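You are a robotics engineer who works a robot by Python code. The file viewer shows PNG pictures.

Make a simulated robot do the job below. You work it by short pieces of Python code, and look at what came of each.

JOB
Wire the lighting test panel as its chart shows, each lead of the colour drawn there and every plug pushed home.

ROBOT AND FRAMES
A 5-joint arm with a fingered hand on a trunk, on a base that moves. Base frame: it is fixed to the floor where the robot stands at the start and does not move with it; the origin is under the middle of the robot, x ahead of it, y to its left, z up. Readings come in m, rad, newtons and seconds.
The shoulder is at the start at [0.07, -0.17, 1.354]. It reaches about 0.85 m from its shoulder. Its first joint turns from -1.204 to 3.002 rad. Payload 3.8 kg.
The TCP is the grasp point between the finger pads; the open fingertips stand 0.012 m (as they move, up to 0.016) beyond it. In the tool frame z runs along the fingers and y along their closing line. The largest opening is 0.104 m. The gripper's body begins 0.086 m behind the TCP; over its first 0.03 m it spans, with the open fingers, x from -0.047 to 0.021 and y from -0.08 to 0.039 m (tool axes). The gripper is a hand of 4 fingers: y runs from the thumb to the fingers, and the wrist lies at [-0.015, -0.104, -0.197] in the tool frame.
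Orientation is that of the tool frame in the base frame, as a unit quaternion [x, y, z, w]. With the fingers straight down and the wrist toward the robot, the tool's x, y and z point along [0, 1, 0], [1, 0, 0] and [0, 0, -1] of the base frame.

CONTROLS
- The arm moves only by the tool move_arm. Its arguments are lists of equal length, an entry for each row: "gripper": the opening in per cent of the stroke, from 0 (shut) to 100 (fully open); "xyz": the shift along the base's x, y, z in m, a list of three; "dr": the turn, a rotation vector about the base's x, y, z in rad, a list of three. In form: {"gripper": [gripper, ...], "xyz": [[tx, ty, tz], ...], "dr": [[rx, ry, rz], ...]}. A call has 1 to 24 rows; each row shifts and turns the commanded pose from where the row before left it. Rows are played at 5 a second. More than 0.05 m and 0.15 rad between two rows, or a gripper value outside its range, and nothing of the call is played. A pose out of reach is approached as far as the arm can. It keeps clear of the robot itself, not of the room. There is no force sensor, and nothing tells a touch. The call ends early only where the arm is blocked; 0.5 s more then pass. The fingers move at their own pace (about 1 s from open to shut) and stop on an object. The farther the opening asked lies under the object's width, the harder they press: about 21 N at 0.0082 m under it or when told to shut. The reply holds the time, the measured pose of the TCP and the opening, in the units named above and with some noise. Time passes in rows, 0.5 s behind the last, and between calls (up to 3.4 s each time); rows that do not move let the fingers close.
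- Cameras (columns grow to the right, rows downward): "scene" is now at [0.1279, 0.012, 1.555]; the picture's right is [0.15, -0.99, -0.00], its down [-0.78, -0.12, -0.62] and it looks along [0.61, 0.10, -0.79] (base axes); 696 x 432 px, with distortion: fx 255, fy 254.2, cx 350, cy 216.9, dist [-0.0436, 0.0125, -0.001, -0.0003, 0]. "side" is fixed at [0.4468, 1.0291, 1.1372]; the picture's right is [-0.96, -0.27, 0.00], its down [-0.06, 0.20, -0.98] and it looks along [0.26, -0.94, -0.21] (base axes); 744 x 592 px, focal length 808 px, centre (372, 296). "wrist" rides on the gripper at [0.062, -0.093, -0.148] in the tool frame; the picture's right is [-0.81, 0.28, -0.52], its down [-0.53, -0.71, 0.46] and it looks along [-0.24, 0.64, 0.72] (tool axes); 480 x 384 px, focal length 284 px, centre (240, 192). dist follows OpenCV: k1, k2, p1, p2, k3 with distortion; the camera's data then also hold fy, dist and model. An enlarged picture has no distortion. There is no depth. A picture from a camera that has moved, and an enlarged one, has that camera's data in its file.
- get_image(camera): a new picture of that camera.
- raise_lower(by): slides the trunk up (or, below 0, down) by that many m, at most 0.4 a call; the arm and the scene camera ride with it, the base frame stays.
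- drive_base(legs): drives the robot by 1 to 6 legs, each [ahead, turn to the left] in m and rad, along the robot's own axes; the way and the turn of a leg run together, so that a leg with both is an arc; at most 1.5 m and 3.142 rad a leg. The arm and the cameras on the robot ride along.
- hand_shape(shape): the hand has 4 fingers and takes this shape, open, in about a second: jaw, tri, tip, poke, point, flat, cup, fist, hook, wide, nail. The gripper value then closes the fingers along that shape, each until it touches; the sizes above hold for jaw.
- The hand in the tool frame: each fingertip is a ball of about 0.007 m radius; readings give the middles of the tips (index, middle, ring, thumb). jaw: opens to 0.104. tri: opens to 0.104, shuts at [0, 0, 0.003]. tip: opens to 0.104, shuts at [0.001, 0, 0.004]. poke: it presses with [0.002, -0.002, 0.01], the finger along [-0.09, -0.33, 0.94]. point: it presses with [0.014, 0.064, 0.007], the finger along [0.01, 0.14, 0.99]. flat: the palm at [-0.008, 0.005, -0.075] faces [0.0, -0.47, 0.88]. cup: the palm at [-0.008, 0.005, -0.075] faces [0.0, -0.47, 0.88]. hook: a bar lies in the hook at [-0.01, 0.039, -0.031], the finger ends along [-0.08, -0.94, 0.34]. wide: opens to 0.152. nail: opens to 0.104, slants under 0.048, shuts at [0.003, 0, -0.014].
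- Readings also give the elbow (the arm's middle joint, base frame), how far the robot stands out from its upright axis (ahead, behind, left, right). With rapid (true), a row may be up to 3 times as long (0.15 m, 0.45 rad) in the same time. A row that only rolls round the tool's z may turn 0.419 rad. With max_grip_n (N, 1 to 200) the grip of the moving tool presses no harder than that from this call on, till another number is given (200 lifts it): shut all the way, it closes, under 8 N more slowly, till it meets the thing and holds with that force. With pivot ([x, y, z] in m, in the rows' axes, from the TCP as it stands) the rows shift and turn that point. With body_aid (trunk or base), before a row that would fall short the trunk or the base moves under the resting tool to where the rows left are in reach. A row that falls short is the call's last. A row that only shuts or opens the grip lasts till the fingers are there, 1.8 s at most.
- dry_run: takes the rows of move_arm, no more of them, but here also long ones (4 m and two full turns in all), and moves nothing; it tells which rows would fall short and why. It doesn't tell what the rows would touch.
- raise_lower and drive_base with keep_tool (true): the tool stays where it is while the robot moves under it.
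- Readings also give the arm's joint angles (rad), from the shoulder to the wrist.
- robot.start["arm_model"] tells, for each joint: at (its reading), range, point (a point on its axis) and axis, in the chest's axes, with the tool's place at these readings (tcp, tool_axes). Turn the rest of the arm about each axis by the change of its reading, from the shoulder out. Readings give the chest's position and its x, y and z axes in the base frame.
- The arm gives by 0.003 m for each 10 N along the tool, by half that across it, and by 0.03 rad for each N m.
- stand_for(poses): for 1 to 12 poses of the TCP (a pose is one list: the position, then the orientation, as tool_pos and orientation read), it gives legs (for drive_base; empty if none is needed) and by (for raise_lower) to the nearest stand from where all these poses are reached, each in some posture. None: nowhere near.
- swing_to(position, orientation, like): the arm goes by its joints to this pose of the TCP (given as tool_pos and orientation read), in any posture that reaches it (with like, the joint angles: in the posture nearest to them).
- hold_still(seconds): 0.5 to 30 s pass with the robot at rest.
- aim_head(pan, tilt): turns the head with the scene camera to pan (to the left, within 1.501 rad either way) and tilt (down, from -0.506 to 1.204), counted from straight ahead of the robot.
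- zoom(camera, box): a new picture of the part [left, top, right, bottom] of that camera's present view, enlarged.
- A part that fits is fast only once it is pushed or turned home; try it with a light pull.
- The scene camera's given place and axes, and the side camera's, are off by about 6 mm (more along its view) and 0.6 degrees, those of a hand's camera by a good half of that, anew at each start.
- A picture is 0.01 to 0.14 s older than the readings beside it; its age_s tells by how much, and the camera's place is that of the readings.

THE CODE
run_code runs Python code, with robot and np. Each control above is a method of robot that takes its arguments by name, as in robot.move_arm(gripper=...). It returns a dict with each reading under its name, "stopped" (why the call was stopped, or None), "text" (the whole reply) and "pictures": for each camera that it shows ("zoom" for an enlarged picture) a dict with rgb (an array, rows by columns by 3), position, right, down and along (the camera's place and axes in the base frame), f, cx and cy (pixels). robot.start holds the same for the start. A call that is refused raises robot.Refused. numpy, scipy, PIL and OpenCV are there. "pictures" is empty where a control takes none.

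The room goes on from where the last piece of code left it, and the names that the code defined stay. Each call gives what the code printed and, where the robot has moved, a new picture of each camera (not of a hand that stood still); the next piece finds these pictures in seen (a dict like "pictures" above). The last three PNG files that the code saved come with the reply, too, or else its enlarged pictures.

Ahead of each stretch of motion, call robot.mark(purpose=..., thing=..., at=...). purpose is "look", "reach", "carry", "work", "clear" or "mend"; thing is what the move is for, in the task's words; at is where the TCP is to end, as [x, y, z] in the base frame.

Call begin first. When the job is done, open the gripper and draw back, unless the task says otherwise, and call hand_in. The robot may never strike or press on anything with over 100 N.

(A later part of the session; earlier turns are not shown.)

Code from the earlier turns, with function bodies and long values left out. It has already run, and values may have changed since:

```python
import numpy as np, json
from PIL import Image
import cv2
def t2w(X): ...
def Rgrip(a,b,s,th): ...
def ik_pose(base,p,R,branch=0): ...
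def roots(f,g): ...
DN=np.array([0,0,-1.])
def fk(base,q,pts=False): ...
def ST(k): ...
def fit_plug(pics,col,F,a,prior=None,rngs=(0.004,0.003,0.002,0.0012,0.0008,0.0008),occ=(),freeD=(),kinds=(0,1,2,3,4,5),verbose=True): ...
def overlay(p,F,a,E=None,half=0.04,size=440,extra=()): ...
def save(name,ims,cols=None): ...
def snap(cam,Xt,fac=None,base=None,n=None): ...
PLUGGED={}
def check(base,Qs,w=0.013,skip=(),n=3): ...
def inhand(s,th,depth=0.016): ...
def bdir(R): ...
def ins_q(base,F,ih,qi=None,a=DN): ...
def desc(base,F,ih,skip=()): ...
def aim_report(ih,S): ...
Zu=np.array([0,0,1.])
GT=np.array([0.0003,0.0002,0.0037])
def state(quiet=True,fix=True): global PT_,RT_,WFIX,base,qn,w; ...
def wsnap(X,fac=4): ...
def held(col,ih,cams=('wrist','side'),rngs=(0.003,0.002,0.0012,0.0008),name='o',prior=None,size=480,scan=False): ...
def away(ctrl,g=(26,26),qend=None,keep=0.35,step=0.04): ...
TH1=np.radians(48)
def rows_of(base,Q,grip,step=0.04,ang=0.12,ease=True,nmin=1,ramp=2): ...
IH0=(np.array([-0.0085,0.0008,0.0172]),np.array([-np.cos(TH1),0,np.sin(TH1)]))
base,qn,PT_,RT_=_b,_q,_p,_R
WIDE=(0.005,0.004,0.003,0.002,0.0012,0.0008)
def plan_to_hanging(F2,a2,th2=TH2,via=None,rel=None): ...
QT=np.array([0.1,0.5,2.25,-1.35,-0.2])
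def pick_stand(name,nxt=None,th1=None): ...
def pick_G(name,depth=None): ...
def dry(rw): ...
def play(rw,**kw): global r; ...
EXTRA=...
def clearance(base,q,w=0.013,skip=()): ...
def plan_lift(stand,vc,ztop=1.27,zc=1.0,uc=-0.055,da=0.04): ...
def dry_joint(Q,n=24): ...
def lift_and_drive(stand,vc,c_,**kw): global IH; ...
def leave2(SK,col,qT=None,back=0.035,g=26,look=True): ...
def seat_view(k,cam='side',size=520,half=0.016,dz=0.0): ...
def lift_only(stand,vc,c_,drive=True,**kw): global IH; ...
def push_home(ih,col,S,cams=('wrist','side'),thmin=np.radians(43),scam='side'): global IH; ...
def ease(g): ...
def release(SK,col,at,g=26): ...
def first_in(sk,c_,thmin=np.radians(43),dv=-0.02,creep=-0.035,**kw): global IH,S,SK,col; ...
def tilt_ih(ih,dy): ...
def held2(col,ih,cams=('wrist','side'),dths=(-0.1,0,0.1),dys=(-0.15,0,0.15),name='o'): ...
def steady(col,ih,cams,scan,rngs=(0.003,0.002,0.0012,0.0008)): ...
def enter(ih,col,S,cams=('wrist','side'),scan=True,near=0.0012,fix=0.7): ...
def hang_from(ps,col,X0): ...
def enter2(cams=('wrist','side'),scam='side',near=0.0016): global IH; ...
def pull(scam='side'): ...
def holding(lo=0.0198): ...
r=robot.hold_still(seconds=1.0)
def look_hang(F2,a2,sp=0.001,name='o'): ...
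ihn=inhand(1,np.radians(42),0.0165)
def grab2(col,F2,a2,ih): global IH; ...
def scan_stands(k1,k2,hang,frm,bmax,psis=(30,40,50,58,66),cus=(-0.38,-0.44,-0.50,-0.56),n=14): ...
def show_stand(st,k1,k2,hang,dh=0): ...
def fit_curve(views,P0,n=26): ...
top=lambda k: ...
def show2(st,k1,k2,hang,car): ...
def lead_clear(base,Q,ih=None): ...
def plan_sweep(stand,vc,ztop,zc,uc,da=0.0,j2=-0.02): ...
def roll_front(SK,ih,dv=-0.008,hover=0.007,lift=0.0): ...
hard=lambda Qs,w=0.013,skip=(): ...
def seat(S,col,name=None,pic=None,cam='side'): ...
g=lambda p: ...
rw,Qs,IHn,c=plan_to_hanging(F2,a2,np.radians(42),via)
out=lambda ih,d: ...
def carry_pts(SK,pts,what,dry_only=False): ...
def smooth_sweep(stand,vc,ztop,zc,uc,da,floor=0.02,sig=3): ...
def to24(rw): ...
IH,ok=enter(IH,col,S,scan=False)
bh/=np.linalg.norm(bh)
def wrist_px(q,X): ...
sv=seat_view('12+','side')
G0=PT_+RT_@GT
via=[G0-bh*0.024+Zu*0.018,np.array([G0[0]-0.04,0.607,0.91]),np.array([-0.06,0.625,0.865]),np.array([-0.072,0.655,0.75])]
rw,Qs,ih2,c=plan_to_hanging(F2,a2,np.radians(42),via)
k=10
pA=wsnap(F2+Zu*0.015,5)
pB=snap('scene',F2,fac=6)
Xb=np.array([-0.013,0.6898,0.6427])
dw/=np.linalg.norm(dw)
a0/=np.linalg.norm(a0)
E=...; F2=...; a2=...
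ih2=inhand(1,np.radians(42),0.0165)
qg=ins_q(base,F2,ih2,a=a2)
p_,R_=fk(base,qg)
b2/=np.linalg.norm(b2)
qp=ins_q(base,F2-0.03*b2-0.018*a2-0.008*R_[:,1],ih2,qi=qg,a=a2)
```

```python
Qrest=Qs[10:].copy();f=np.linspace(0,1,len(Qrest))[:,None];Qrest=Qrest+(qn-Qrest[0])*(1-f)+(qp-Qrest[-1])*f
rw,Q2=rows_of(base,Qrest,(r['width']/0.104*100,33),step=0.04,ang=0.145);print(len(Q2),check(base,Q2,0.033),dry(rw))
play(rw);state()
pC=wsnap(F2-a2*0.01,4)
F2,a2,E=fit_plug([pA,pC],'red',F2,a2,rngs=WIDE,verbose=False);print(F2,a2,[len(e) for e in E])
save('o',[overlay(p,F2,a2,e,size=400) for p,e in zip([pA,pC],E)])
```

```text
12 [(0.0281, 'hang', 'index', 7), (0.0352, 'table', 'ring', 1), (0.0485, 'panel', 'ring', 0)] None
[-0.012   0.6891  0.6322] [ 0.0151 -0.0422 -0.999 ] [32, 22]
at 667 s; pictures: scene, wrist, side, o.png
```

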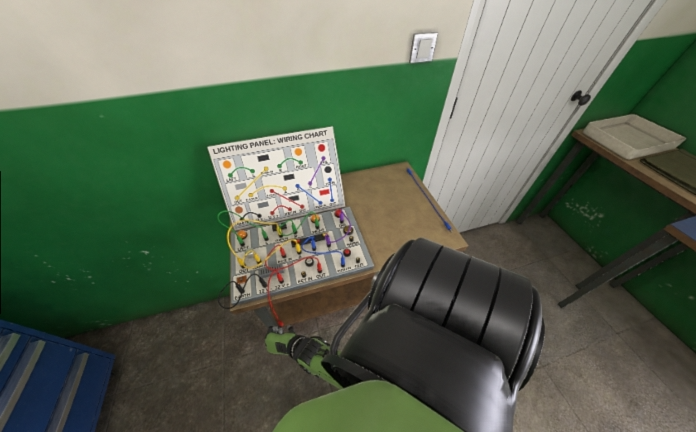

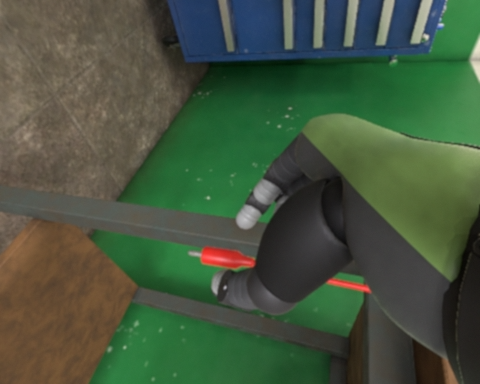

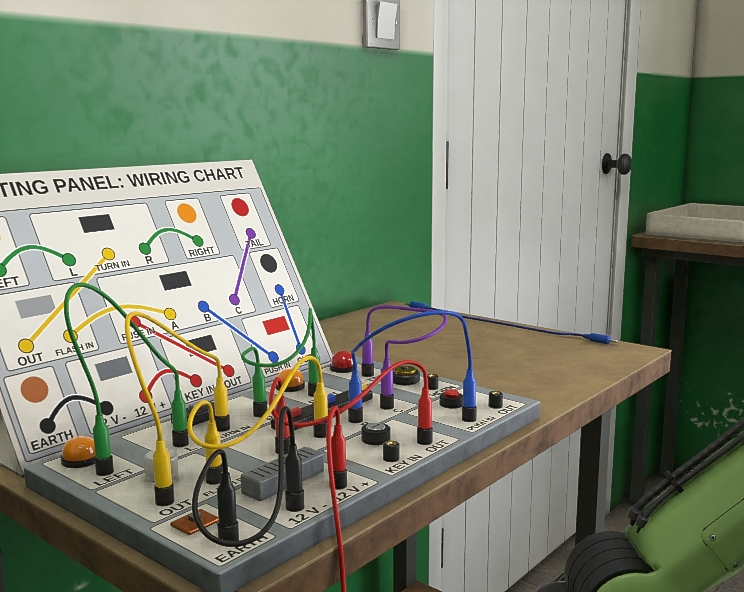

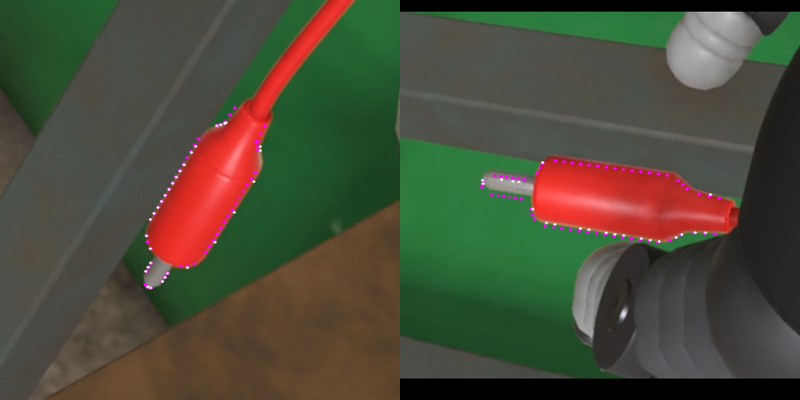

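```python
pC=wsnap(F2-a2*0.01,4);pD=snap('scene',F2,fac=6)
F3,a3,E=fit_plug([pC,pD],'red',F2,a2,rngs=(0.003,0.002,0.0012,0.0008),verbose=False);print(F3,a3,[len(e) for e in E])
F4,a4,E4=fit_plug([pC],'red',F2,a2,rngs=(0.003,0.002,0.0012,0.0008),verbose=False);print(F4,a4,[len(e) for e in E4])
save('o',[overlay(p,F3,a3,e,size=400) for p,e in zip([pC,pD],E)]+[overlay(pA,F3,a3,None,size=400)])
```

```text
[-0.0165  0.6879  0.6342] [ 0.0246 -0.0185 -0.9995] [50, 28]
[-0.0192  0.6866  0.6356] [ 0.0369 -0.0137 -0.9992] [54]
at 667 s; pictures: o.png
```

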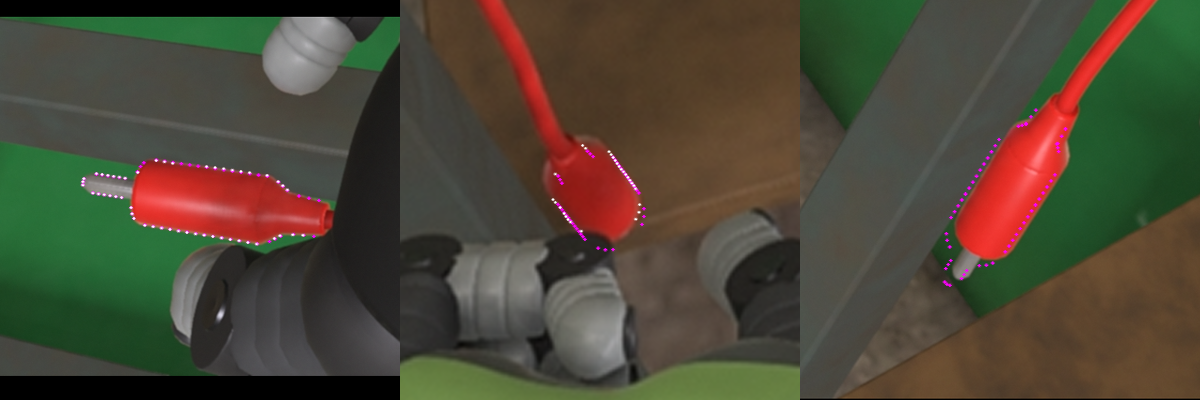

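```python
dw=F3-np.array(pC['position']);dw/=np.linalg.norm(dw);F2=F3+dw*0.0025;a2=a3;print(F2)
ex=EXTRA.pop('hang')
F,a=grab2('red',F2,a2,out(IHn,0.001))
```

```text
[-0.0144  0.6889  0.6333]
  [(0.0631, 'table', 'palm', 5), (0.0684, 'leg', 'index', 5), (0.0961, 'panel', 'palm', 5)]
  err mm [ 1.2  0.4 -0.5]
in hand: F [ 0.0123 -0.0008  0.0154] a [ 0.7534 -0.0106  0.6574] theta 41.1 depth mm 17.4 off mm [-0.6  0.2  0.6]
  left to go mm [-0.4 -1.  -0.2]
in hand: F [ 0.0121 -0.0001  0.0142] a [ 0.7536 -0.0906  0.6511] theta 40.8 depth mm 15.7 off mm [-0.9  0.5  1.1]
  gap 0.0228 0.0095
at 670 s; pictures: scene, wrist, side, o1.png
```

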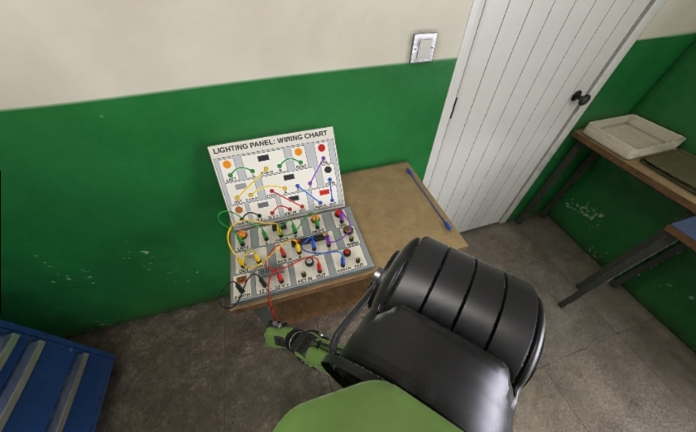

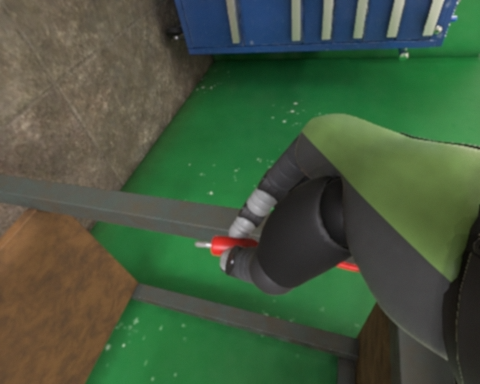

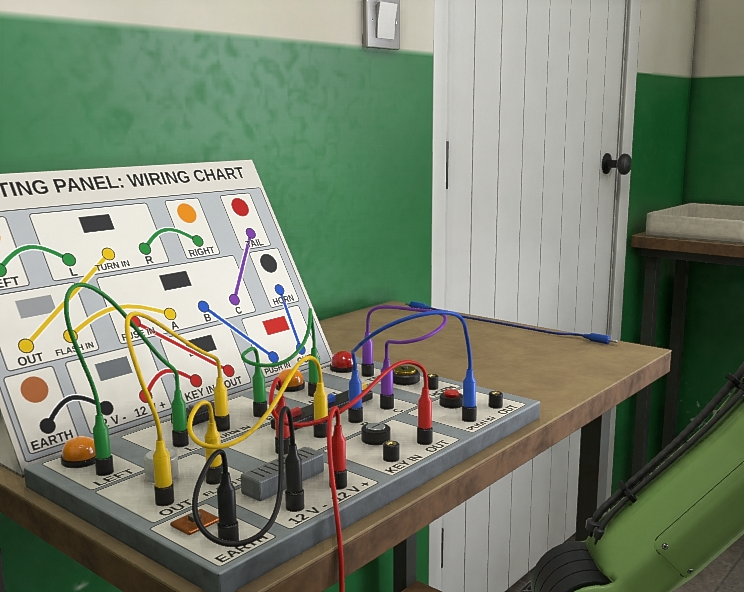

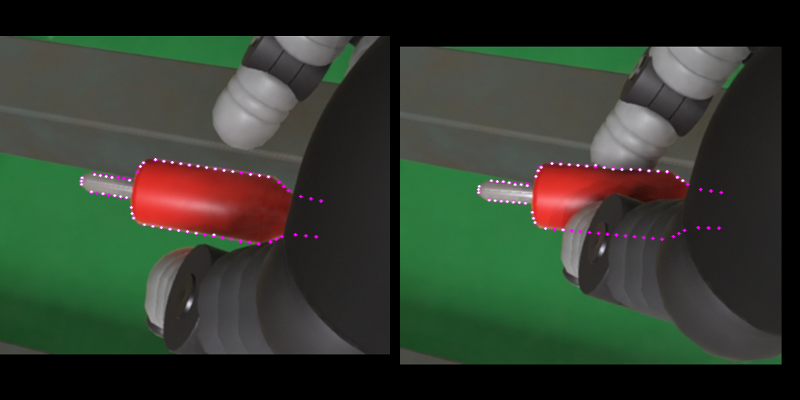

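```python
pS=snap('scene',np.array([0.07,0.58,0.9]),fac=6);pD=snap('side',np.array([0.07,0.58,0.9]),fac=3)
Image.fromarray(pS['rgb']).save('o.png');Image.fromarray(pD['rgb']).save('o1.png')
```

```text
at 670 s; pictures: o.png, o1.png
```

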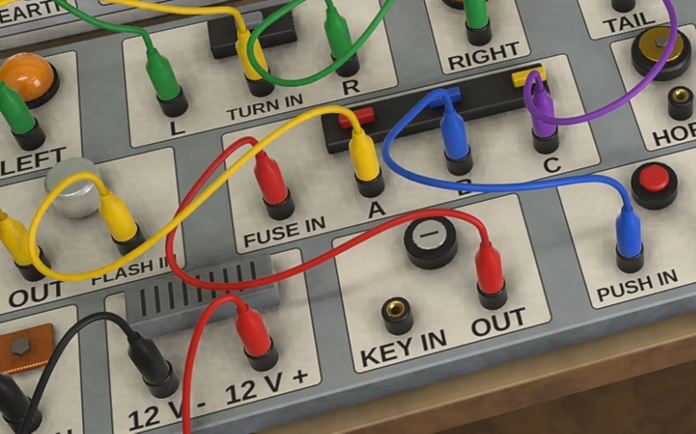

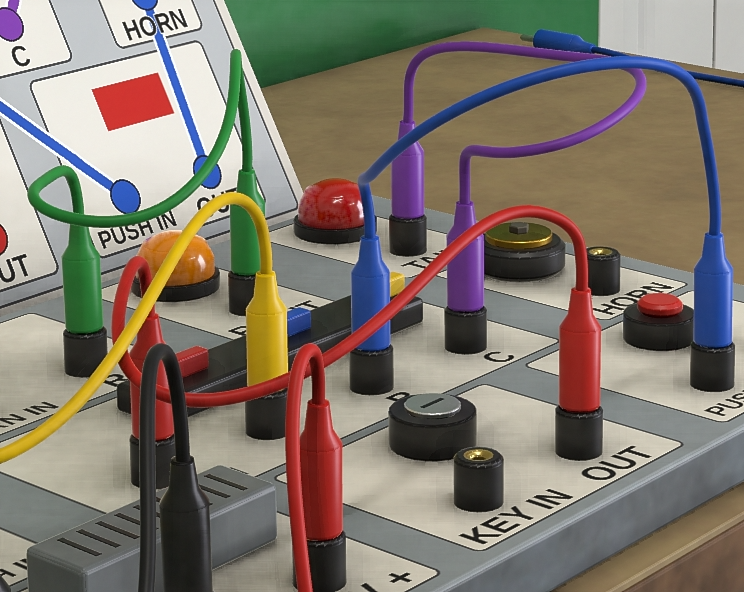

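```python
tS=[(487,243),(480,225),(460,215),(435,212),(400,220),(360,238),(320,258),(280,276),(240,287),(205,285),(180,273),(170,250),(178,220),(200,183),(222,155),(243,141),(255,143),(261,153)]
tD=[(582,290),(578,245),(560,220),(530,211),(495,220),(455,248),(410,295),(360,340),(310,372),(260,393),(210,400),(165,395),(135,375),(119,340),(120,300),(130,268),(140,260),(146,280),(150,315)]
P0=[(0.038,0.519,0.892),(0.04,0.525,0.92),(0.05,0.56,0.92),(0.06,0.62,0.90),(0.07,0.66,0.90),(0.11,0.65,0.91),(0.125,0.625,0.91),(0.125,0.619,0.892)]
Xr=fit_curve([(pS,tS),(pD,tD)],P0);print(Xr.round(3)[::2].tolist());EXTRA['rarch']=(Xr,0.002)
tS=[(627,205),(622,188),(605,179),(570,182),(520,187),(470,188),(430,183),(400,172),(387,155),(392,133),(415,108),(435,94),(447,97),(450,108)]
tD=[(714,235),(712,170),(702,110),(680,75),(645,62),(590,63),(520,80),(450,112),(400,150),(368,180),(366,200),(370,237)]
Xbl=fit_curve([(pS,tS),(pD,tD)],EXTRA['barch'][0]);print(Xbl.round(3)[::2].tolist());EXTRA['barch']=(Xbl,0.002)
SK='KEY';S=ST(SK);col='red'
pts=[[-0.03,0.672,0.72],[-0.036,0.62,0.82],[-0.022,0.583,0.882],S+[-0.012,0.003,0.037]]
carry_pts(SK,pts,'x',dry_only=True)
```

```text
rms 0.57 len 0.279
[[0.038, 0.519, 0.892], [0.04, 0.521, 0.912], [0.045, 0.537, 0.921], [0.047, 0.559, 0.919], [0.047, 0.58, 0.911], [0.047, 0.6, 0.904], [0.046, 0.622, 0.899], [0.05, 0.645, 0.895], [0.064, 0.665, 0.895], [0.087, 0.664, 0.902], [0.104, 0.65, 0.909], [0.117, 0.633, 0.914], [0.125, 0.62, 0.903]]
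rms 0.44 len 0.281
[[0.038, 0.444, 0.892], [0.037, 0.448, 0.915], [0.033, 0.459, 0.934], [0.026, 0.475, 0.948], [0.022, 0.495, 0.96], [0.022, 0.517, 0.967], [0.032, 0.538, 0.967], [0.048, 0.551, 0.96], [0.068, 0.555, 0.948], [0.086, 0.552, 0.934], [0.103, 0.543, 0.924], [0.117, 0.528, 0.918], [0.126, 0.519, 0.903]]
  carry 14 [(0.0066, 'rarch', 'index', 12), (0.0107, 'OUTK', 'thumb', 13), (0.02, 'table', 'index', 5), (0.0249, 'barch', 'ring', 12)] b -2 [-0.59 -0.03  0.78 -0.49 -1.14] [ 0.    0.5   2.14  0.22 -0.53]
None
at 670 s; pictures: scene, wrist, side
```

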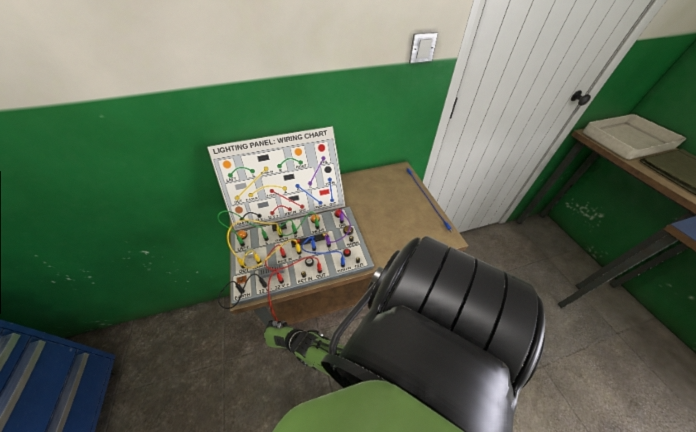

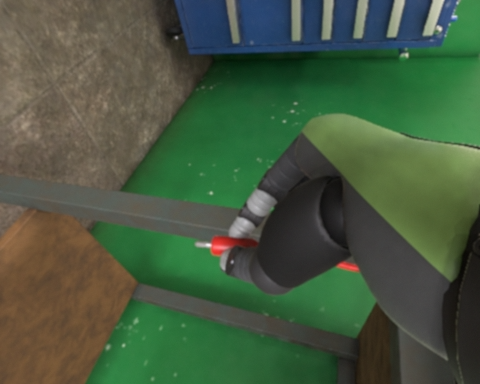

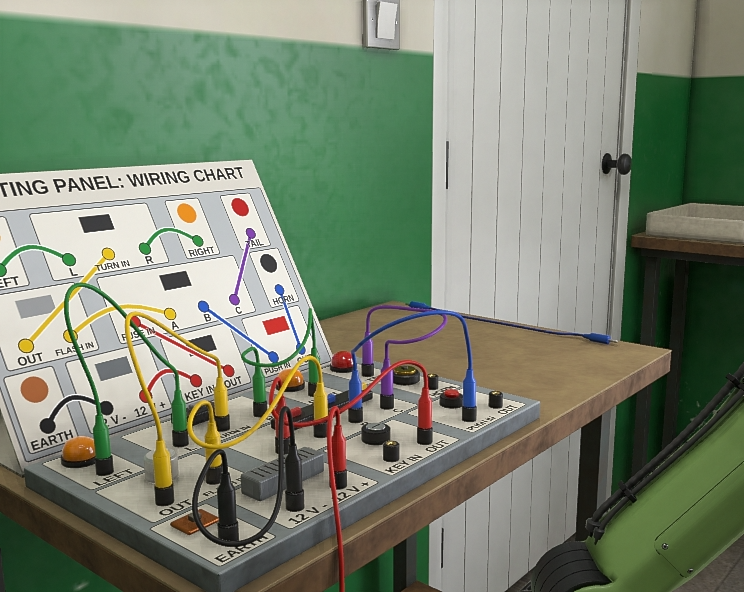

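```python
carry_pts(SK,pts,'red plug to KEY IN')
IH=held(col,IH);T=aim_report(IH,S);print(r['width'],r['fingertips'][0],r['fingertips'][3])
```

```text
carry 14 [(0.0066, 'rarch', 'index', 12), (0.0107, 'OUTK', 'thumb', 13), (0.02, 'table', 'index', 5), (0.0249, 'barch', 'ring', 12)] b -2 [-0.59 -0.03  0.78 -0.49 -1.14] [ 0.    0.5   2.14  0.22 -0.53]
  wrist fix mm [-0.3  0.8 -0.2] ['KEY'] rms 0.02
t 672.9 base [-0.4783  0.5302  0.7082  1.3543] q [-0.483  0.476  2.01  -0.444 -0.543] pinch [0.0363 0.5677 0.8887] w 0.0099 tips [0.0017, 0.0123, 0.0045] [0.0005, -0.01, 0.0015]
  n [38, 27] in hand: F [0.0109 0.001  0.0163] a [ 0.745  -0.0593  0.6644] theta 41.7 depth mm 16.1 off mm [-2.2  0.8  2.5]
tip - socket mm [1.4  0.68 5.33] tilt deg [1.  1.5]
0.0099 [0.0017, 0.0123, 0.0045] [0.0005, -0.01, 0.0015]
at 673 s; pictures: scene, wrist, side, o.png
```

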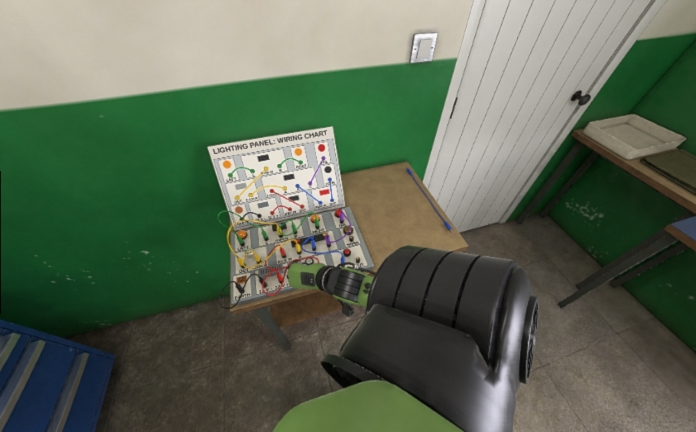

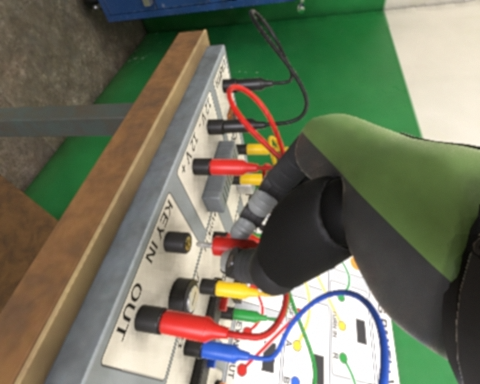

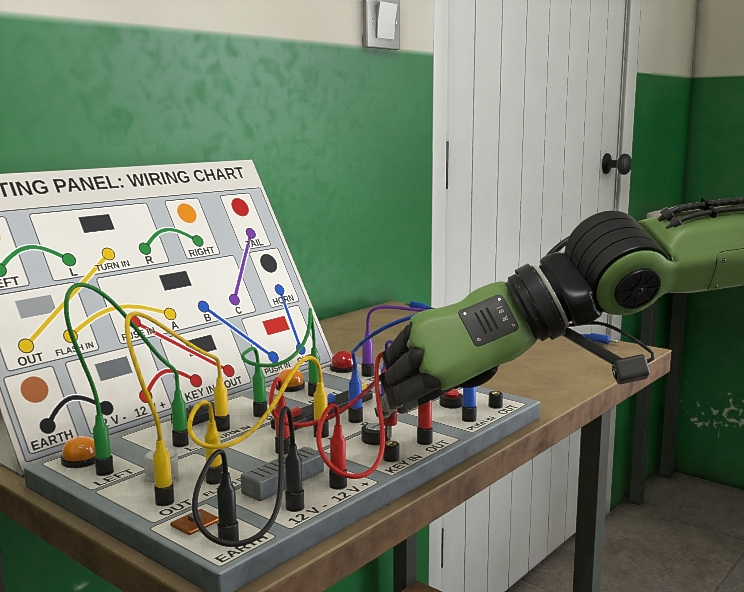

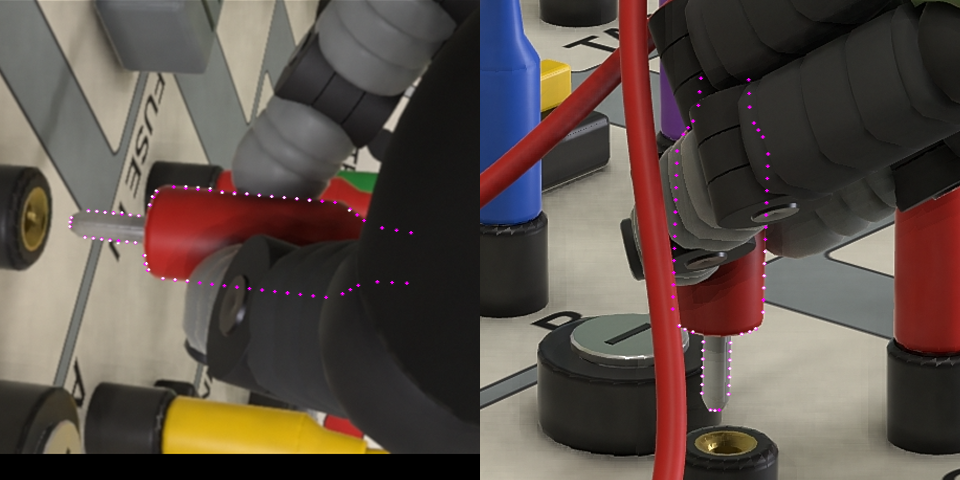

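```python
robot.mark(purpose='work',thing='red plug in KEY IN',at=t2w(S+[0,0,0.016]).round(3).tolist())
ok=enter2(scam='wrist');print(ok)
```

```text
n [38, 29] in hand: F [0.0109 0.001  0.0163] a [ 0.7454 -0.0576  0.6641] theta 41.7 depth mm 16.1 off mm [-2.2  0.8  2.5]
tip - socket mm [1.38 0.72 5.31] tilt deg [1.  1.6]
  clear [(0.0118, 'OUTK', 'thumb', 0), (0.0126, 'rarch', 'index', 0)]
  t 674.3 off plan mm [0.69 0.96 0.76] mrad [ 5.2 -0.  -2.3] tips [0.0017, 0.0123, 0.0045] [-0.0008, -0.0103, 0.0021]
  n [36, 26] in hand: F [0.0106 0.0004 0.0157] a [ 0.7602 -0.1029  0.6415] theta 40.2 depth mm 15.7 off mm [-1.8  1.   2.3]
tip - socket mm [-0.02 -0.07 -3.11] tilt deg [-1.5 -1.4]
entered
  clear [(0.0108, 'OUTK', 'thumb', 3), (0.0152, 'rarch', 'ring', 3)]
  t 675.5 off plan mm [-1.14  1.84  3.2 ] mrad [ 0.4 -9.   6.8] tips [0.0008, 0.0099, 0.0035] [-0.0034, -0.0082, 0.0019]
  n [23, 16] in hand: F [0.0076 0.0007 0.0159] a [ 0.7282 -0.1843  0.6601] theta 42.2 depth mm 15.2 off mm [-2.2  2.7  3.2]
tip - socket mm [ 0.49 -0.78 -9.67] tilt deg [ 2.1 -4.9]
  clear [(0.0103, 'OUTK', 'thumb', 2), (0.0151, 'rarch', 'ring', 3)]
  t 676.4 off plan mm [0.16 1.29 2.33] mrad [ 4.  -0.9  0.4] tips [0.0008, 0.0099, 0.0035] [-0.0027, -0.0081, 0.0019]
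  spring mm [ 0.8 -2.6 -7. ]
  seat gap mm -0.59 tilt [-0.5  1.4] n 16 rim 5
  clear [(0.0123, 'OUTK', 'thumb', 0), (0.0183, 'rarch', 'ring', 0)]
  t 677.1 off plan mm [ 0.22 -2.77 -8.89] mrad [-10.9  10.8  -6.8] tips [0.0008, 0.0099, 0.0035] [-0.0007, -0.0082, 0.0022]
  spring mm [0.4 0.1 2. ]
  seat gap mm -0.51 tilt [-0.8  1.6] n 15 rim 5
home True
True
at 677 s; pictures: scene, wrist, side, o.png, o1.png
```

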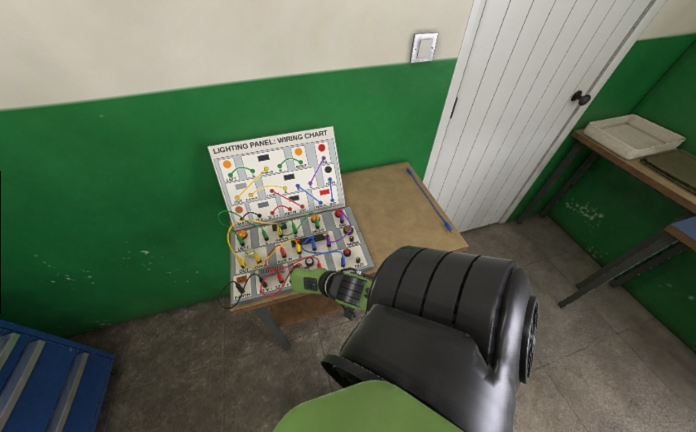

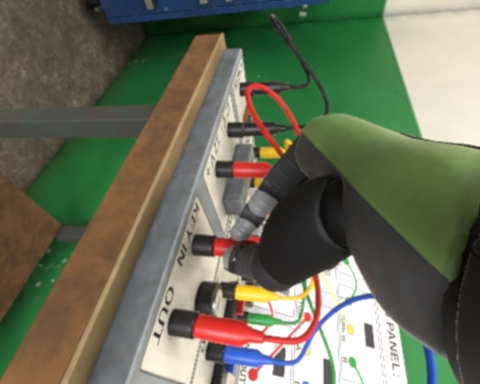

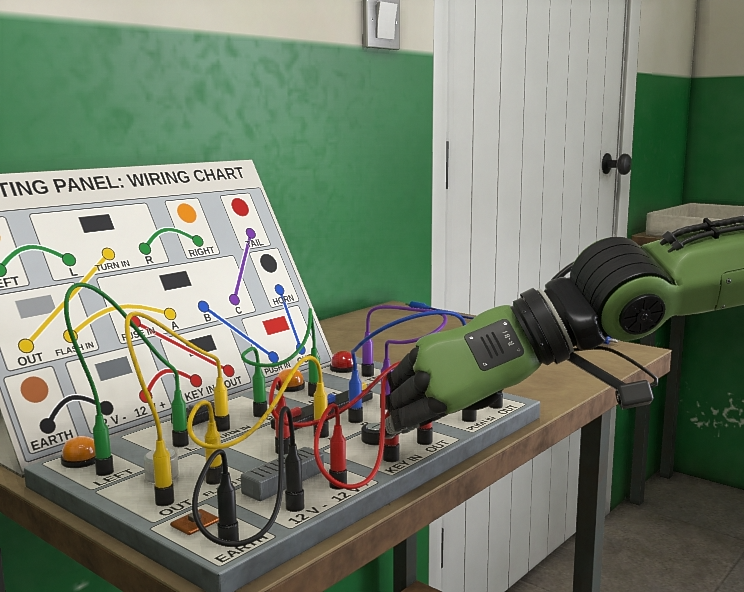

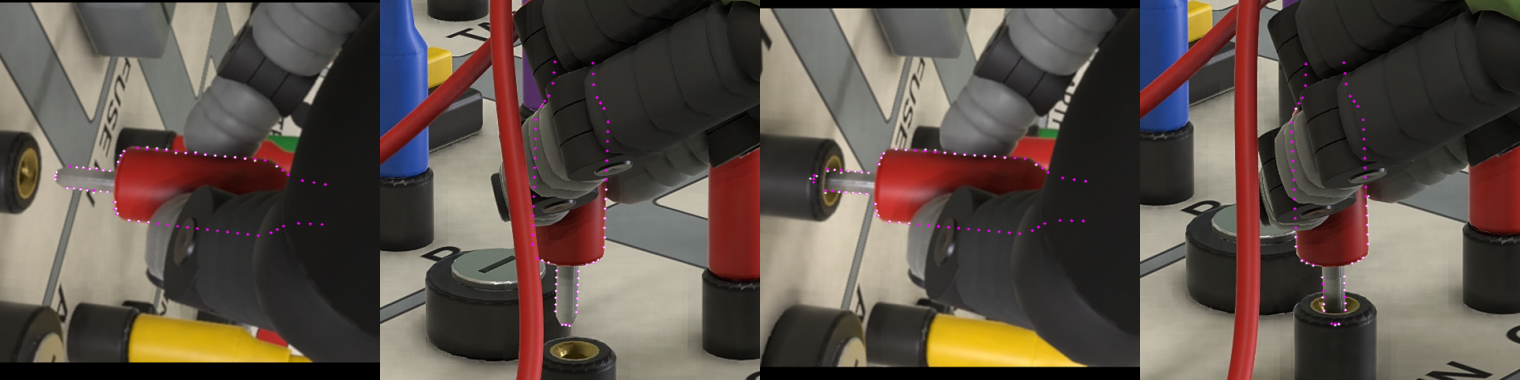

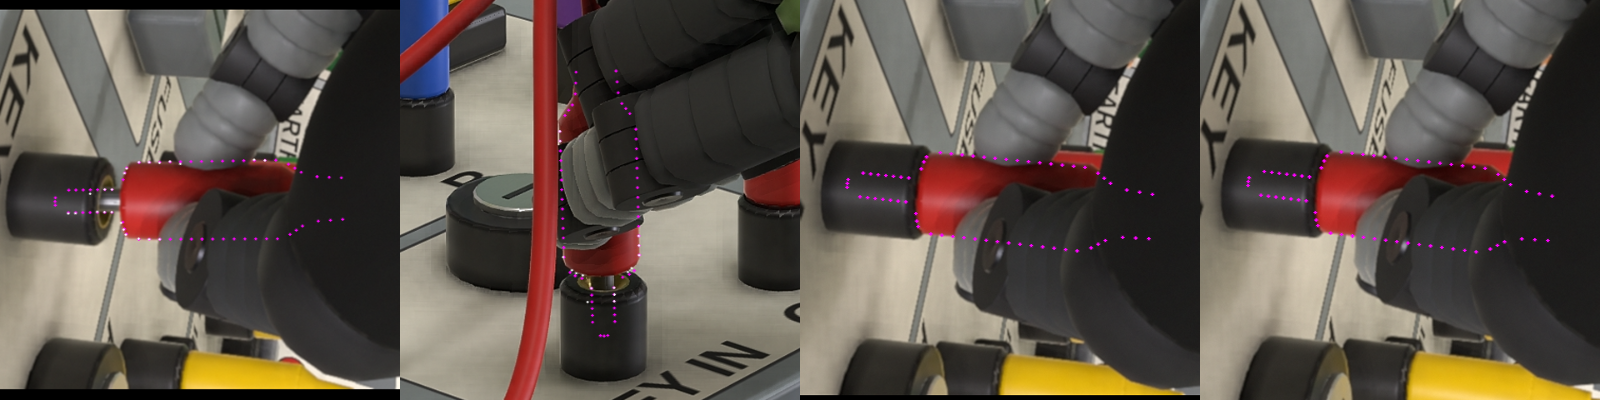

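```python
print([(k_,round(d,4),n) for d,k_,n in clearance(base,qn,0.023,skip=('KEY',))[:4]])
release('KEY','red',np.array([-0.02,0.56,0.93]),g=22)
save('o',[seat_view('KEY','wrist'),seat_view('KEY','side'),seat_view('12+','side')],3)
G0=PT_+RT_@GT;bh=np.array([RT_[0,2],RT_[1,2],0]);bh/=np.linalg.norm(bh);pT=fk(base,QT);pT=pT[0]+pT[1]@GT;print(pT)
for ctrl in ([G0-bh*0.028+Zu*0.012,[-0.022,G0[1]+0.0,0.935],[-0.005,G0[1]+0.025,1.02],pT],[G0-bh*0.028+Zu*0.012,[-0.024,G0[1]+0.005,0.935],[-0.01,G0[1]+0.035,1.02],pT]):
    rw,Qs=away(ctrl,g=(22,20),qend=QT,keep=0.3,step=0.045)
    print(dry(rw),hard(Qs[2:],0.025,skip=()),Qs.min(0).round(2),Qs.max(0).round(2))
    print([[(round(d*1e3),k_) for d,k_,n in clearance(base,q,0.023)[:1]] for q in Qs])
```

```text
[('OUTK', 0.0095, 'thumb'), ('rarch', 0.017, 'ring'), ('panel', 0.0195, 'thumb'), ('key', 0.0205, 'thumb')]
[0.1318 0.6144 1.083 ]
22 [(0.001, 'KEY', 'index', 0), (0.0088, 'OUTK', 'thumb', 0), (0.0166, 'rarch', 'ring', 0)]
None 0.0325 [-0.72  0.43  1.93 -1.35 -1.07] [ 0.1   0.88  2.37 -0.34 -0.2 ]
[[(-1, 'KEY')], [(10, 'KEY')], [(32, 'KEY')], [(51, 'KEY')], [(46, 'barch')], [(42, 'barch')], [(43, 'barch')], [(49, 'barch')], [(58, 'barch')], [(73, 'barch')], [(86, 'barch')], [(91, 'barch')], [(96, 'barch')], [(100, 'barch')], [(104, 'barch')], [(109, 'barch')], [(114, 'barch')], [(119, 'barch')], [(124, 'barch')], [(129, 'barch')], [(133, 'barch')], [(135, 'barch')]]
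19 [(0.001, 'KEY', 'index', 0), (0.0088, 'OUTK', 'thumb', 0), (0.0166, 'rarch', 'ring', 0)]
None 0.0326 [-0.71  0.43  1.93 -1.35 -0.87] [ 0.1   0.8   2.37 -0.34 -0.2 ]
[[(-1, 'KEY')], [(9, 'KEY')], [(32, 'KEY')], [(55, 'KEY')], [(49, 'barch')], [(51, 'barch')], [(58, 'barch')], [(69, 'barch')], [(84, 'barch')], [(91, 'barch')], [(96, 'barch')], [(101, 'barch')], [(106, 'barch')], [(112, 'barch')], [(118, 'barch')], [(123, 'barch')], [(129, 'barch')], [(133, 'barch')], [(135, 'barch')]]
at 679 s; pictures: scene, wrist, side, o.png
```

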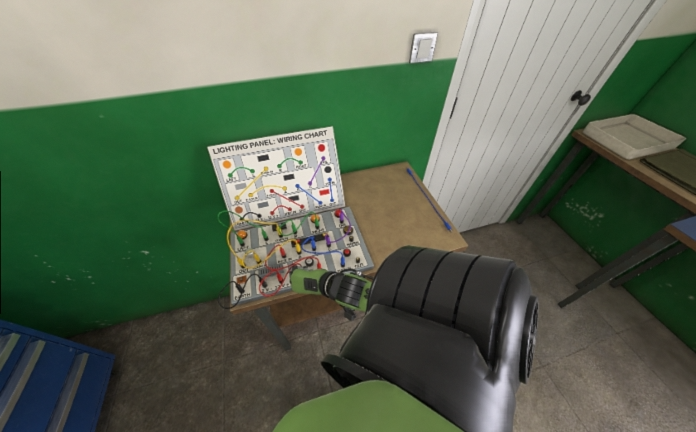

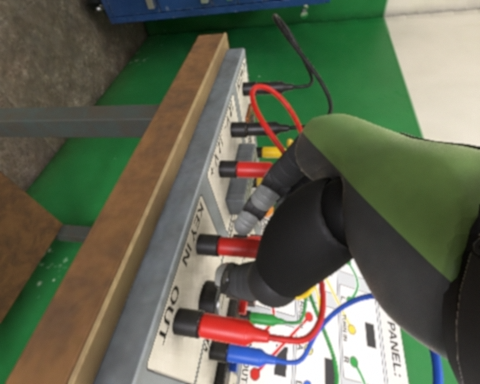

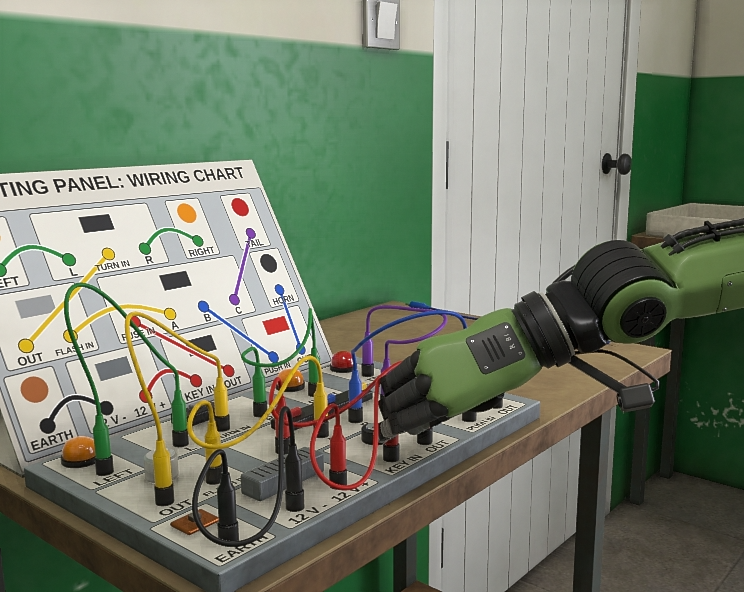

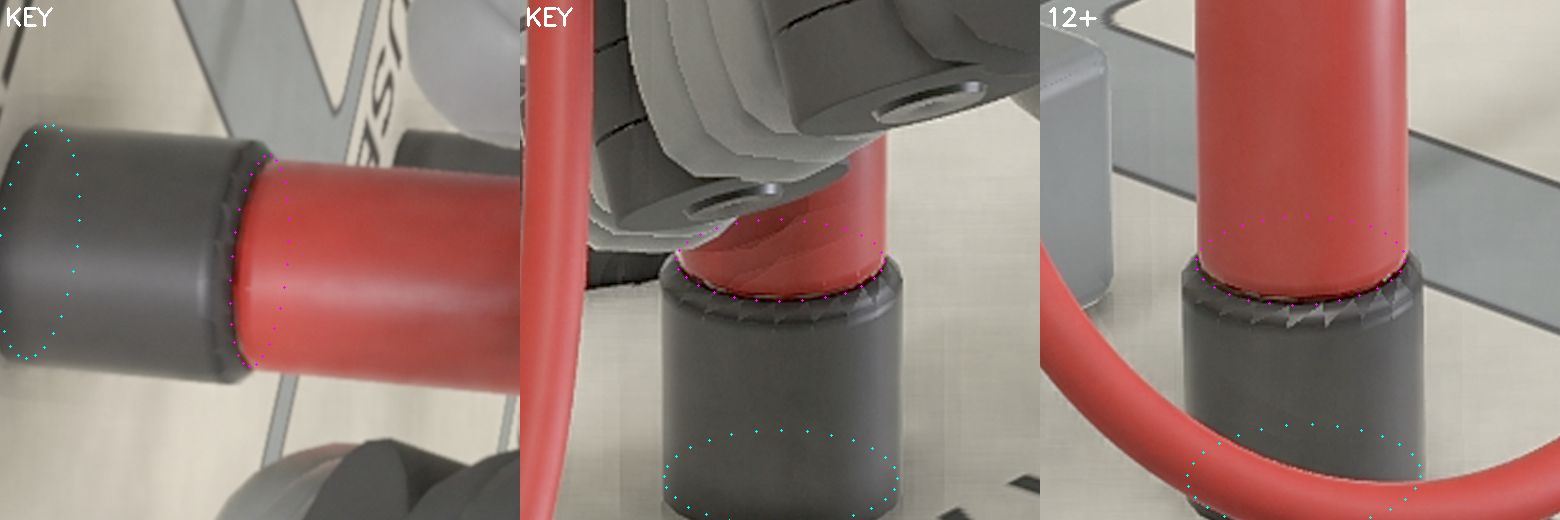

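```python
robot.mark(purpose='clear',thing='red plug in KEY IN',at=t2w(fk(base,QT)[0]).round(3).tolist())
play(rw);state()
stand=pick_stand('blu2');print(stand)
print(ST('HORN'),ST('OUTP'))
for psi in (40,52,64,76):
    for cu in (-0.36,-0.42,-0.47):
        for cv in (0.0,0.1,0.2,0.3):
            st=np.array([cu,cv,np.radians(psi),1.354])
            q1=ins_q(st,ST('HORN'),IH0);qh=ins_q(st,np.array([-0.02,0.39,0.70]),ihn);q2=ins_q(st,ST('OUTP'),ihn)
            if q1 is None or qh is None or q2 is None: continue
            f=lambda q,sk:f"b{bdir(fk(st,q)[1]):.0f} {q.round(2)} {[(round(d*1e3),k_) for d,k_,_ in clearance(st,q,skip=sk)[:2]]}"
            print(cu,cv,psi,'|',f(q1,('HORN',)),'|',qh.round(2),'|',f(q2,('OUTP',)))
```

```text
(array([-0.36  , -0.0557,  1.2566,  1.3582]), array([-0.3047,  0.9241,  0.817 ,  0.266 ,  0.0472]))
[0.1248 0.3892 0.8543] [0.0376 0.3943 0.8543]
-0.36 0.3 40 | b82 [-0.42  0.38  1.96 -0.62  1.41] [(5, 'horn'), (22, 'panel')] | [-0.52 -0.11  1.49  0.04 -1.19] | b-5 [-0.58 -0.05  2.12 -0.54 -1.13] [(7, 'PUSH'), (12, 'barch')]
-0.42 0.2 40 | b82 [-0.08  0.17  1.72 -0.72  1.2 ] [(5, 'horn'), (22, 'panel')] | [-0.24 -0.17  1.31 -0.07 -1.26] | b-2 [-0.25 -0.15  1.91 -0.66 -1.24] [(9, 'PUSH'), (14, 'barch')]
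-0.42 0.3 40 | b77 [-0.28  0.42  1.84 -0.66  1.49] [(5, 'horn'), (22, 'panel')] | [-0.41 -0.02  1.45 -0.04 -1.09] | b-6 [-0.43  0.1   2.04 -0.61 -0.96] [(7, 'PUSH'), (12, 'barch')]
-0.47 0.1 40 | b85 [ 0.24  0.05  1.36 -0.66  1.05] [(5, 'horn'), (22, 'panel')] | [ 0.08 -0.2   0.98 -0.06 -1.31] | b2 [ 0.06 -0.2   1.59 -0.66 -1.31] [(12, 'PUSH'), (17, 'barch')]
-0.47 0.2 40 | b79 [ 0.03  0.22  1.59 -0.71  1.25] [(5, 'horn'), (22, 'panel')] | [-0.14 -0.09  1.24 -0.1  -1.18] | b-4 [-0.13 -0.05  1.81 -0.68 -1.13] [(8, 'PUSH'), (13, 'barch')]
-0.47 0.3 40 | b73 [-0.17  0.43  1.72 -0.68  1.52] [(6, 'horn'), (22, 'panel')] | [-0.31  0.05  1.39 -0.07 -1.01] | b-9 [-0.32  0.19  1.96 -0.64 -0.86] [(6, 'PUSH'), (10, 'barch')]
-0.36 0.1 52 | b94 [-0.12  0.18  1.76 -0.72  1.2 ] [(4, 'horn'), (22, 'panel')] | [-0.21 -0.2   1.28 -0.07 -1.31] | b11 [-0.24 -0.18  1.9  -0.66 -1.29] [(16, 'PUSH'), (21, 'barch')]
-0.36 0.2 52 | b92 [-0.37  0.42  1.91 -0.63  1.47] [(5, 'horn'), (22, 'panel')] | [-0.42 -0.1   1.45 -0.02 -1.18] | b7 [-0.47 -0.01  2.07 -0.59 -1.08] [(14, 'PUSH'), (19, 'barch')]
-0.36 0.3 52 | b102 [-0.66  0.81  1.87 -0.26  1.77] [(4, 'horn'), (22, 'panel')] | [-0.61  0.05  1.52  0.09 -1.03] | b11 [-0.74  0.36  2.14 -0.38 -0.76] [(17, 'PUSH'), (21, 'barch')]
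-0.42 0.0 52 | b95 [ 0.24  0.1   1.36 -0.66  1.11] [(4, 'horn'), (22, 'panel')] | [ 0.15 -0.18  0.88 -0.04 -1.28] | b13 [ 0.1  -0.15  1.55 -0.65 -1.26] [(18, 'PUSH'), (22, 'button')]
-0.42 0.1 52 | b89 [-0.01  0.25  1.63 -0.71  1.3 ] [(5, 'horn'), (22, 'panel')] | [-0.11 -0.11  1.22 -0.1  -1.2 ] | b8 [-0.13 -0.04  1.81 -0.68 -1.12] [(15, 'PUSH'), (20, 'barch')]
-0.42 0.2 52 | b87 [-0.26  0.47  1.79 -0.65  1.56] [(5, 'horn'), (22, 'panel')] | [-0.33  0.01  1.4  -0.07 -1.07] | b4 [-0.36  0.16  1.99 -0.63 -0.9 ] [(13, 'PUSH'), (18, 'barch')]
-0.42 0.3 52 | b94 [-0.55  0.82  1.78 -0.33  1.86] [(4, 'horn'), (22, 'panel')] | [-0.52  0.16  1.48  0.05 -0.91] | b10 [-0.65  0.53  2.06 -0.39 -0.58] [(16, 'PUSH'), (21, 'barch')]
-0.47 0.0 52 | b91 [ 0.34  0.15  1.2  -0.61  1.16] [(5, 'horn'), (22, 'panel')] | [ 0.26 -0.11  0.75 -0.01 -1.2 ] | b10 [ 0.2  -0.07  1.44 -0.63 -1.15] [(16, 'PUSH'), (21, 'barch')]
-0.47 0.1 52 | b86 [ 0.09  0.3   1.49 -0.68  1.36] [(5, 'horn'), (22, 'panel')] | [-0.02 -0.03  1.14 -0.11 -1.11] | b5 [-0.03  0.06  1.72 -0.68 -1.01] [(13, 'PUSH'), (18, 'barch')]
-0.47 0.2 52 | b82 [-0.16  0.5   1.67 -0.66  1.62] [(5, 'horn'), (22, 'panel')] | [-0.24  0.09  1.34 -0.09 -0.98] | b1 [-0.27  0.26  1.9  -0.64 -0.78] [(11, 'PUSH'), (16, 'barch')]
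-0.47 0.3 52 | b85 [-0.44  0.8   1.7  -0.42  1.91] [(5, 'horn'), (22, 'panel')] | [-0.44  0.24  1.42  0.02 -0.82] | b6 [-0.56  0.61  1.98 -0.41 -0.46] [(14, 'PUSH'), (19, 'barch')]
-0.36 0.0 64 | b100 [-0.01  0.28  1.62 -0.7   1.33] [(4, 'horn'), (22, 'panel')] | [-0.04 -0.1   1.14 -0.1  -1.2 ] | b19 [-0.08 -0.03  1.77 -0.68 -1.1 ] [(20, 'PUSH'), (23, 'button')]
-0.36 0.1 64 | b100 [-0.3   0.49  1.81 -0.64  1.57] [(4, 'horn'), (22, 'panel')] | [-0.29 -0.03  1.38 -0.08 -1.11] | b17 [-0.35  0.11  1.99 -0.64 -0.95] [(19, 'PUSH'), (22, 'button')]
-0.36 0.2 64 | b112 [-0.63  0.84  1.82 -0.26  1.83] [(5, 'horn'), (20, 'ploop')] | [-0.52  0.07  1.5   0.03 -1.  ] | b21 [-0.65  0.39  2.1  -0.44 -0.71] [(21, 'PUSH'), (23, 'panel')]
-0.42 0.0 64 | b95 [ 0.08  0.35  1.48 -0.68  1.42] [(4, 'horn'), (22, 'panel')] | [ 0.04 -0.01  1.06 -0.1  -1.09] | b15 [ 0.    0.1   1.68 -0.67 -0.96] [(19, 'PUSH'), (22, 'button')]
-0.42 0.1 64 | b94 [-0.21  0.55  1.69 -0.64  1.67] [(4, 'horn'), (22, 'panel')] | [-0.22  0.07  1.32 -0.09 -0.99] | b13 [-0.27  0.26  1.9  -0.64 -0.77] [(18, 'PUSH'), (22, 'button')]
-0.42 0.2 64 | b105 [-0.55  0.88  1.71 -0.28  1.93] [(4, 'horn'), (22, 'panel')] | [-0.45  0.19  1.44  0.01 -0.87] | b20 [-0.59  0.58  2.01 -0.4  -0.5 ] [(21, 'PUSH'), (23, 'panel')]
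-0.47 0.0 64 | b91 [ 0.17  0.4   1.34 -0.65  1.47] [(5, 'horn'), (22, 'panel')] | [ 0.12  0.06  0.96 -0.08 -1.01] | b11 [ 0.07  0.18  1.57 -0.65 -0.86] [(17, 'PUSH'), (21, 'barch')]
-0.47 0.1 64 | b88 [-0.13  0.58  1.57 -0.64  1.73] [(5, 'horn'), (22, 'panel')] | [-0.15  0.15  1.24 -0.09 -0.9 ] | b9 [-0.2   0.36  1.81 -0.64 -0.66] [(16, 'PUSH'), (20, 'barch')]
-0.47 0.2 64 | b96 [-0.46  0.87  1.62 -0.34  2.  ] [(4, 'horn'), (22, 'panel')] | [-0.38  0.28  1.37  0.01 -0.77] | b17 [-0.54  0.68  1.92 -0.38 -0.38] [(20, 'PUSH'), (22, 'button')]
-0.36 0.0 76 | b105 [-0.22  0.58  1.68 -0.62  1.71] [(4, 'horn'), (22, 'panel')] | [-0.15  0.08  1.26 -0.1  -0.99] | b24 [-0.22  0.27  1.86 -0.65 -0.76] [(22, 'PUSH'), (23, 'panel')]
-0.36 0.1 76 | b120 [-0.59  0.9   1.71 -0.22  1.93] [(5, 'horn'), (16, 'ploop')] | [-0.41  0.15  1.43 -0.02 -0.91] | b30 [-0.56  0.51  2.02 -0.45 -0.56] [(23, 'panel'), (24, 'PUSH')]
-0.42 0.0 76 | b98 [-0.16  0.64  1.55 -0.62  1.81] [(4, 'horn'), (22, 'panel')] | [-0.09  0.17  1.18 -0.09 -0.87] | b20 [-0.17  0.4   1.77 -0.63 -0.6 ] [(20, 'PUSH'), (23, 'panel')]
-0.42 0.1 76 | b114 [-0.53  0.94  1.58 -0.2   2.03] [(5, 'horn'), (19, 'ploop')] | [-0.36  0.26  1.36 -0.01 -0.78] | b29 [-0.54  0.69  1.91 -0.37 -0.37] [(23, 'panel'), (24, 'PUSH')]
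-0.47 0.0 76 | b92 [-0.08  0.67  1.42 -0.61  1.86] [(5, 'horn'), (22, 'panel')] | [-0.03  0.25  1.08 -0.06 -0.78] | b15 [-0.12  0.48  1.67 -0.61 -0.5 ] [(19, 'PUSH'), (22, 'button')]
-0.47 0.1 76 | b105 [-0.46  0.94  1.49 -0.25  2.1 ] [(4, 'horn'), (22, 'panel')] | [-0.3   0.35  1.28  0.02 -0.68] | b27 [-0.51  0.8   1.81 -0.31 -0.25] [(23, 'panel'), (24, 'PUSH')]
at 683 s; pictures: scene, wrist, side
```

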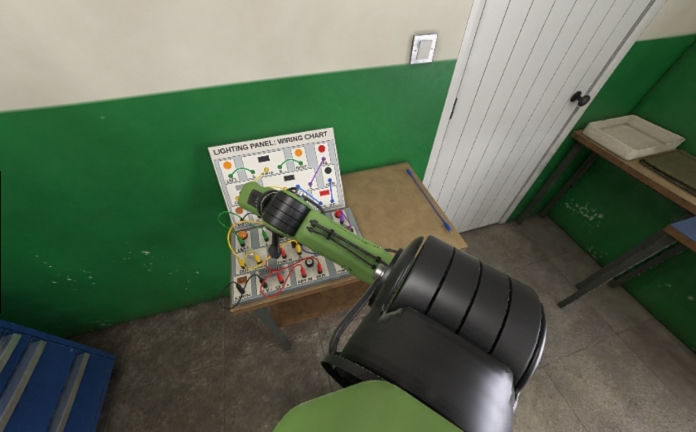

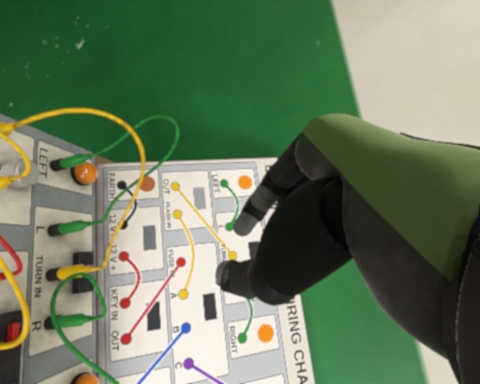

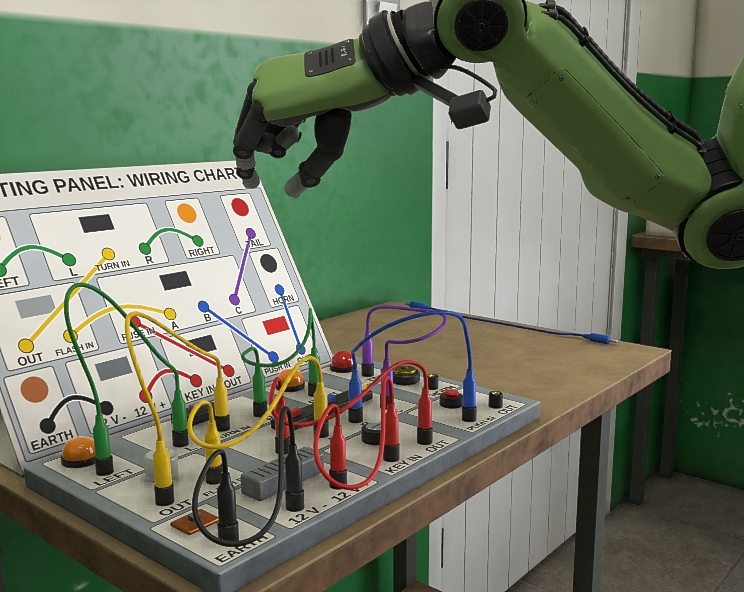

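```python
G,a=pick_G('blu2');R=Rgrip(a,DN,-1,TH1);h=base[3];cands=[]
for psi in np.radians([66,72,78]):
    for cu in (-0.36,-0.40,-0.43):
        for cv,q in roots(lambda cv:ik_pose((cu,cv,psi,h),G-R@GT,R),np.arange(-0.36,0.2,0.02)):
            st=np.array([cu,cv,psi,h]);cands.append((st,q));print(len(cands)-1,'pick q',q.round(2));show2(st,'HORN','OUTP',(-0.02,0.39,0.71),(-0.045,0.375,0.985))
            print('     see',desc(st,ST('HORN'),IH0,('HORN',))[-12:],desc(st,np.array([-0.02,0.39,0.71]),ihn)[-12:],desc(st,ST('OUTP'),ihn,('OUTP',))[-12:])
```

```text
0 pick q [-0.3   0.92  0.82  0.27  0.05]
[-0.36 -0.06] 72 carry [-0.04 -0.08  2.16 -1.16 -1.03]
     1st b103 [ 0.03  0.37  1.52 -0.67  1.45] [(4, 'horn'), (22, 'panel'), (24, 'ploop')]
     hang b27 [ 0.04 -0.02  1.09 -0.12 -1.09] [(23, 'table'), (51, 'panel'), (82, 'OUTP')]
     2nd b23 [-0.01  0.1   1.67 -0.66 -0.96] [(22, 'PUSH'), (23, 'panel'), (24, 'button')]
     see x') see-9/21 g') see-7/11 ') see-17/15
1 pick q [-0.24  0.91  0.8   0.16  0.06]
[-0.36 -0.14] 78 carry [ 0.11  0.02  1.95 -1.06 -1.02]
     1st b105 [ 0.21  0.38  1.28 -0.62  1.45] [(4, 'horn'), (22, 'panel'), (23, 'ploop')]
     hang b31 [ 0.27  0.04  0.77 -0.04 -1.03] [(22, 'table'), (50, 'panel'), (82, 'OUTP')]
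     2nd b26 [ 0.17  0.15  1.45 -0.62 -0.9 ] [(23, 'panel'), (23, 'PUSH'), (24, 'button')]
     see x') see-7/21 ') see-14/11 ') see-29/15
at 683 s; pictures: none, as the robot has not moved
```

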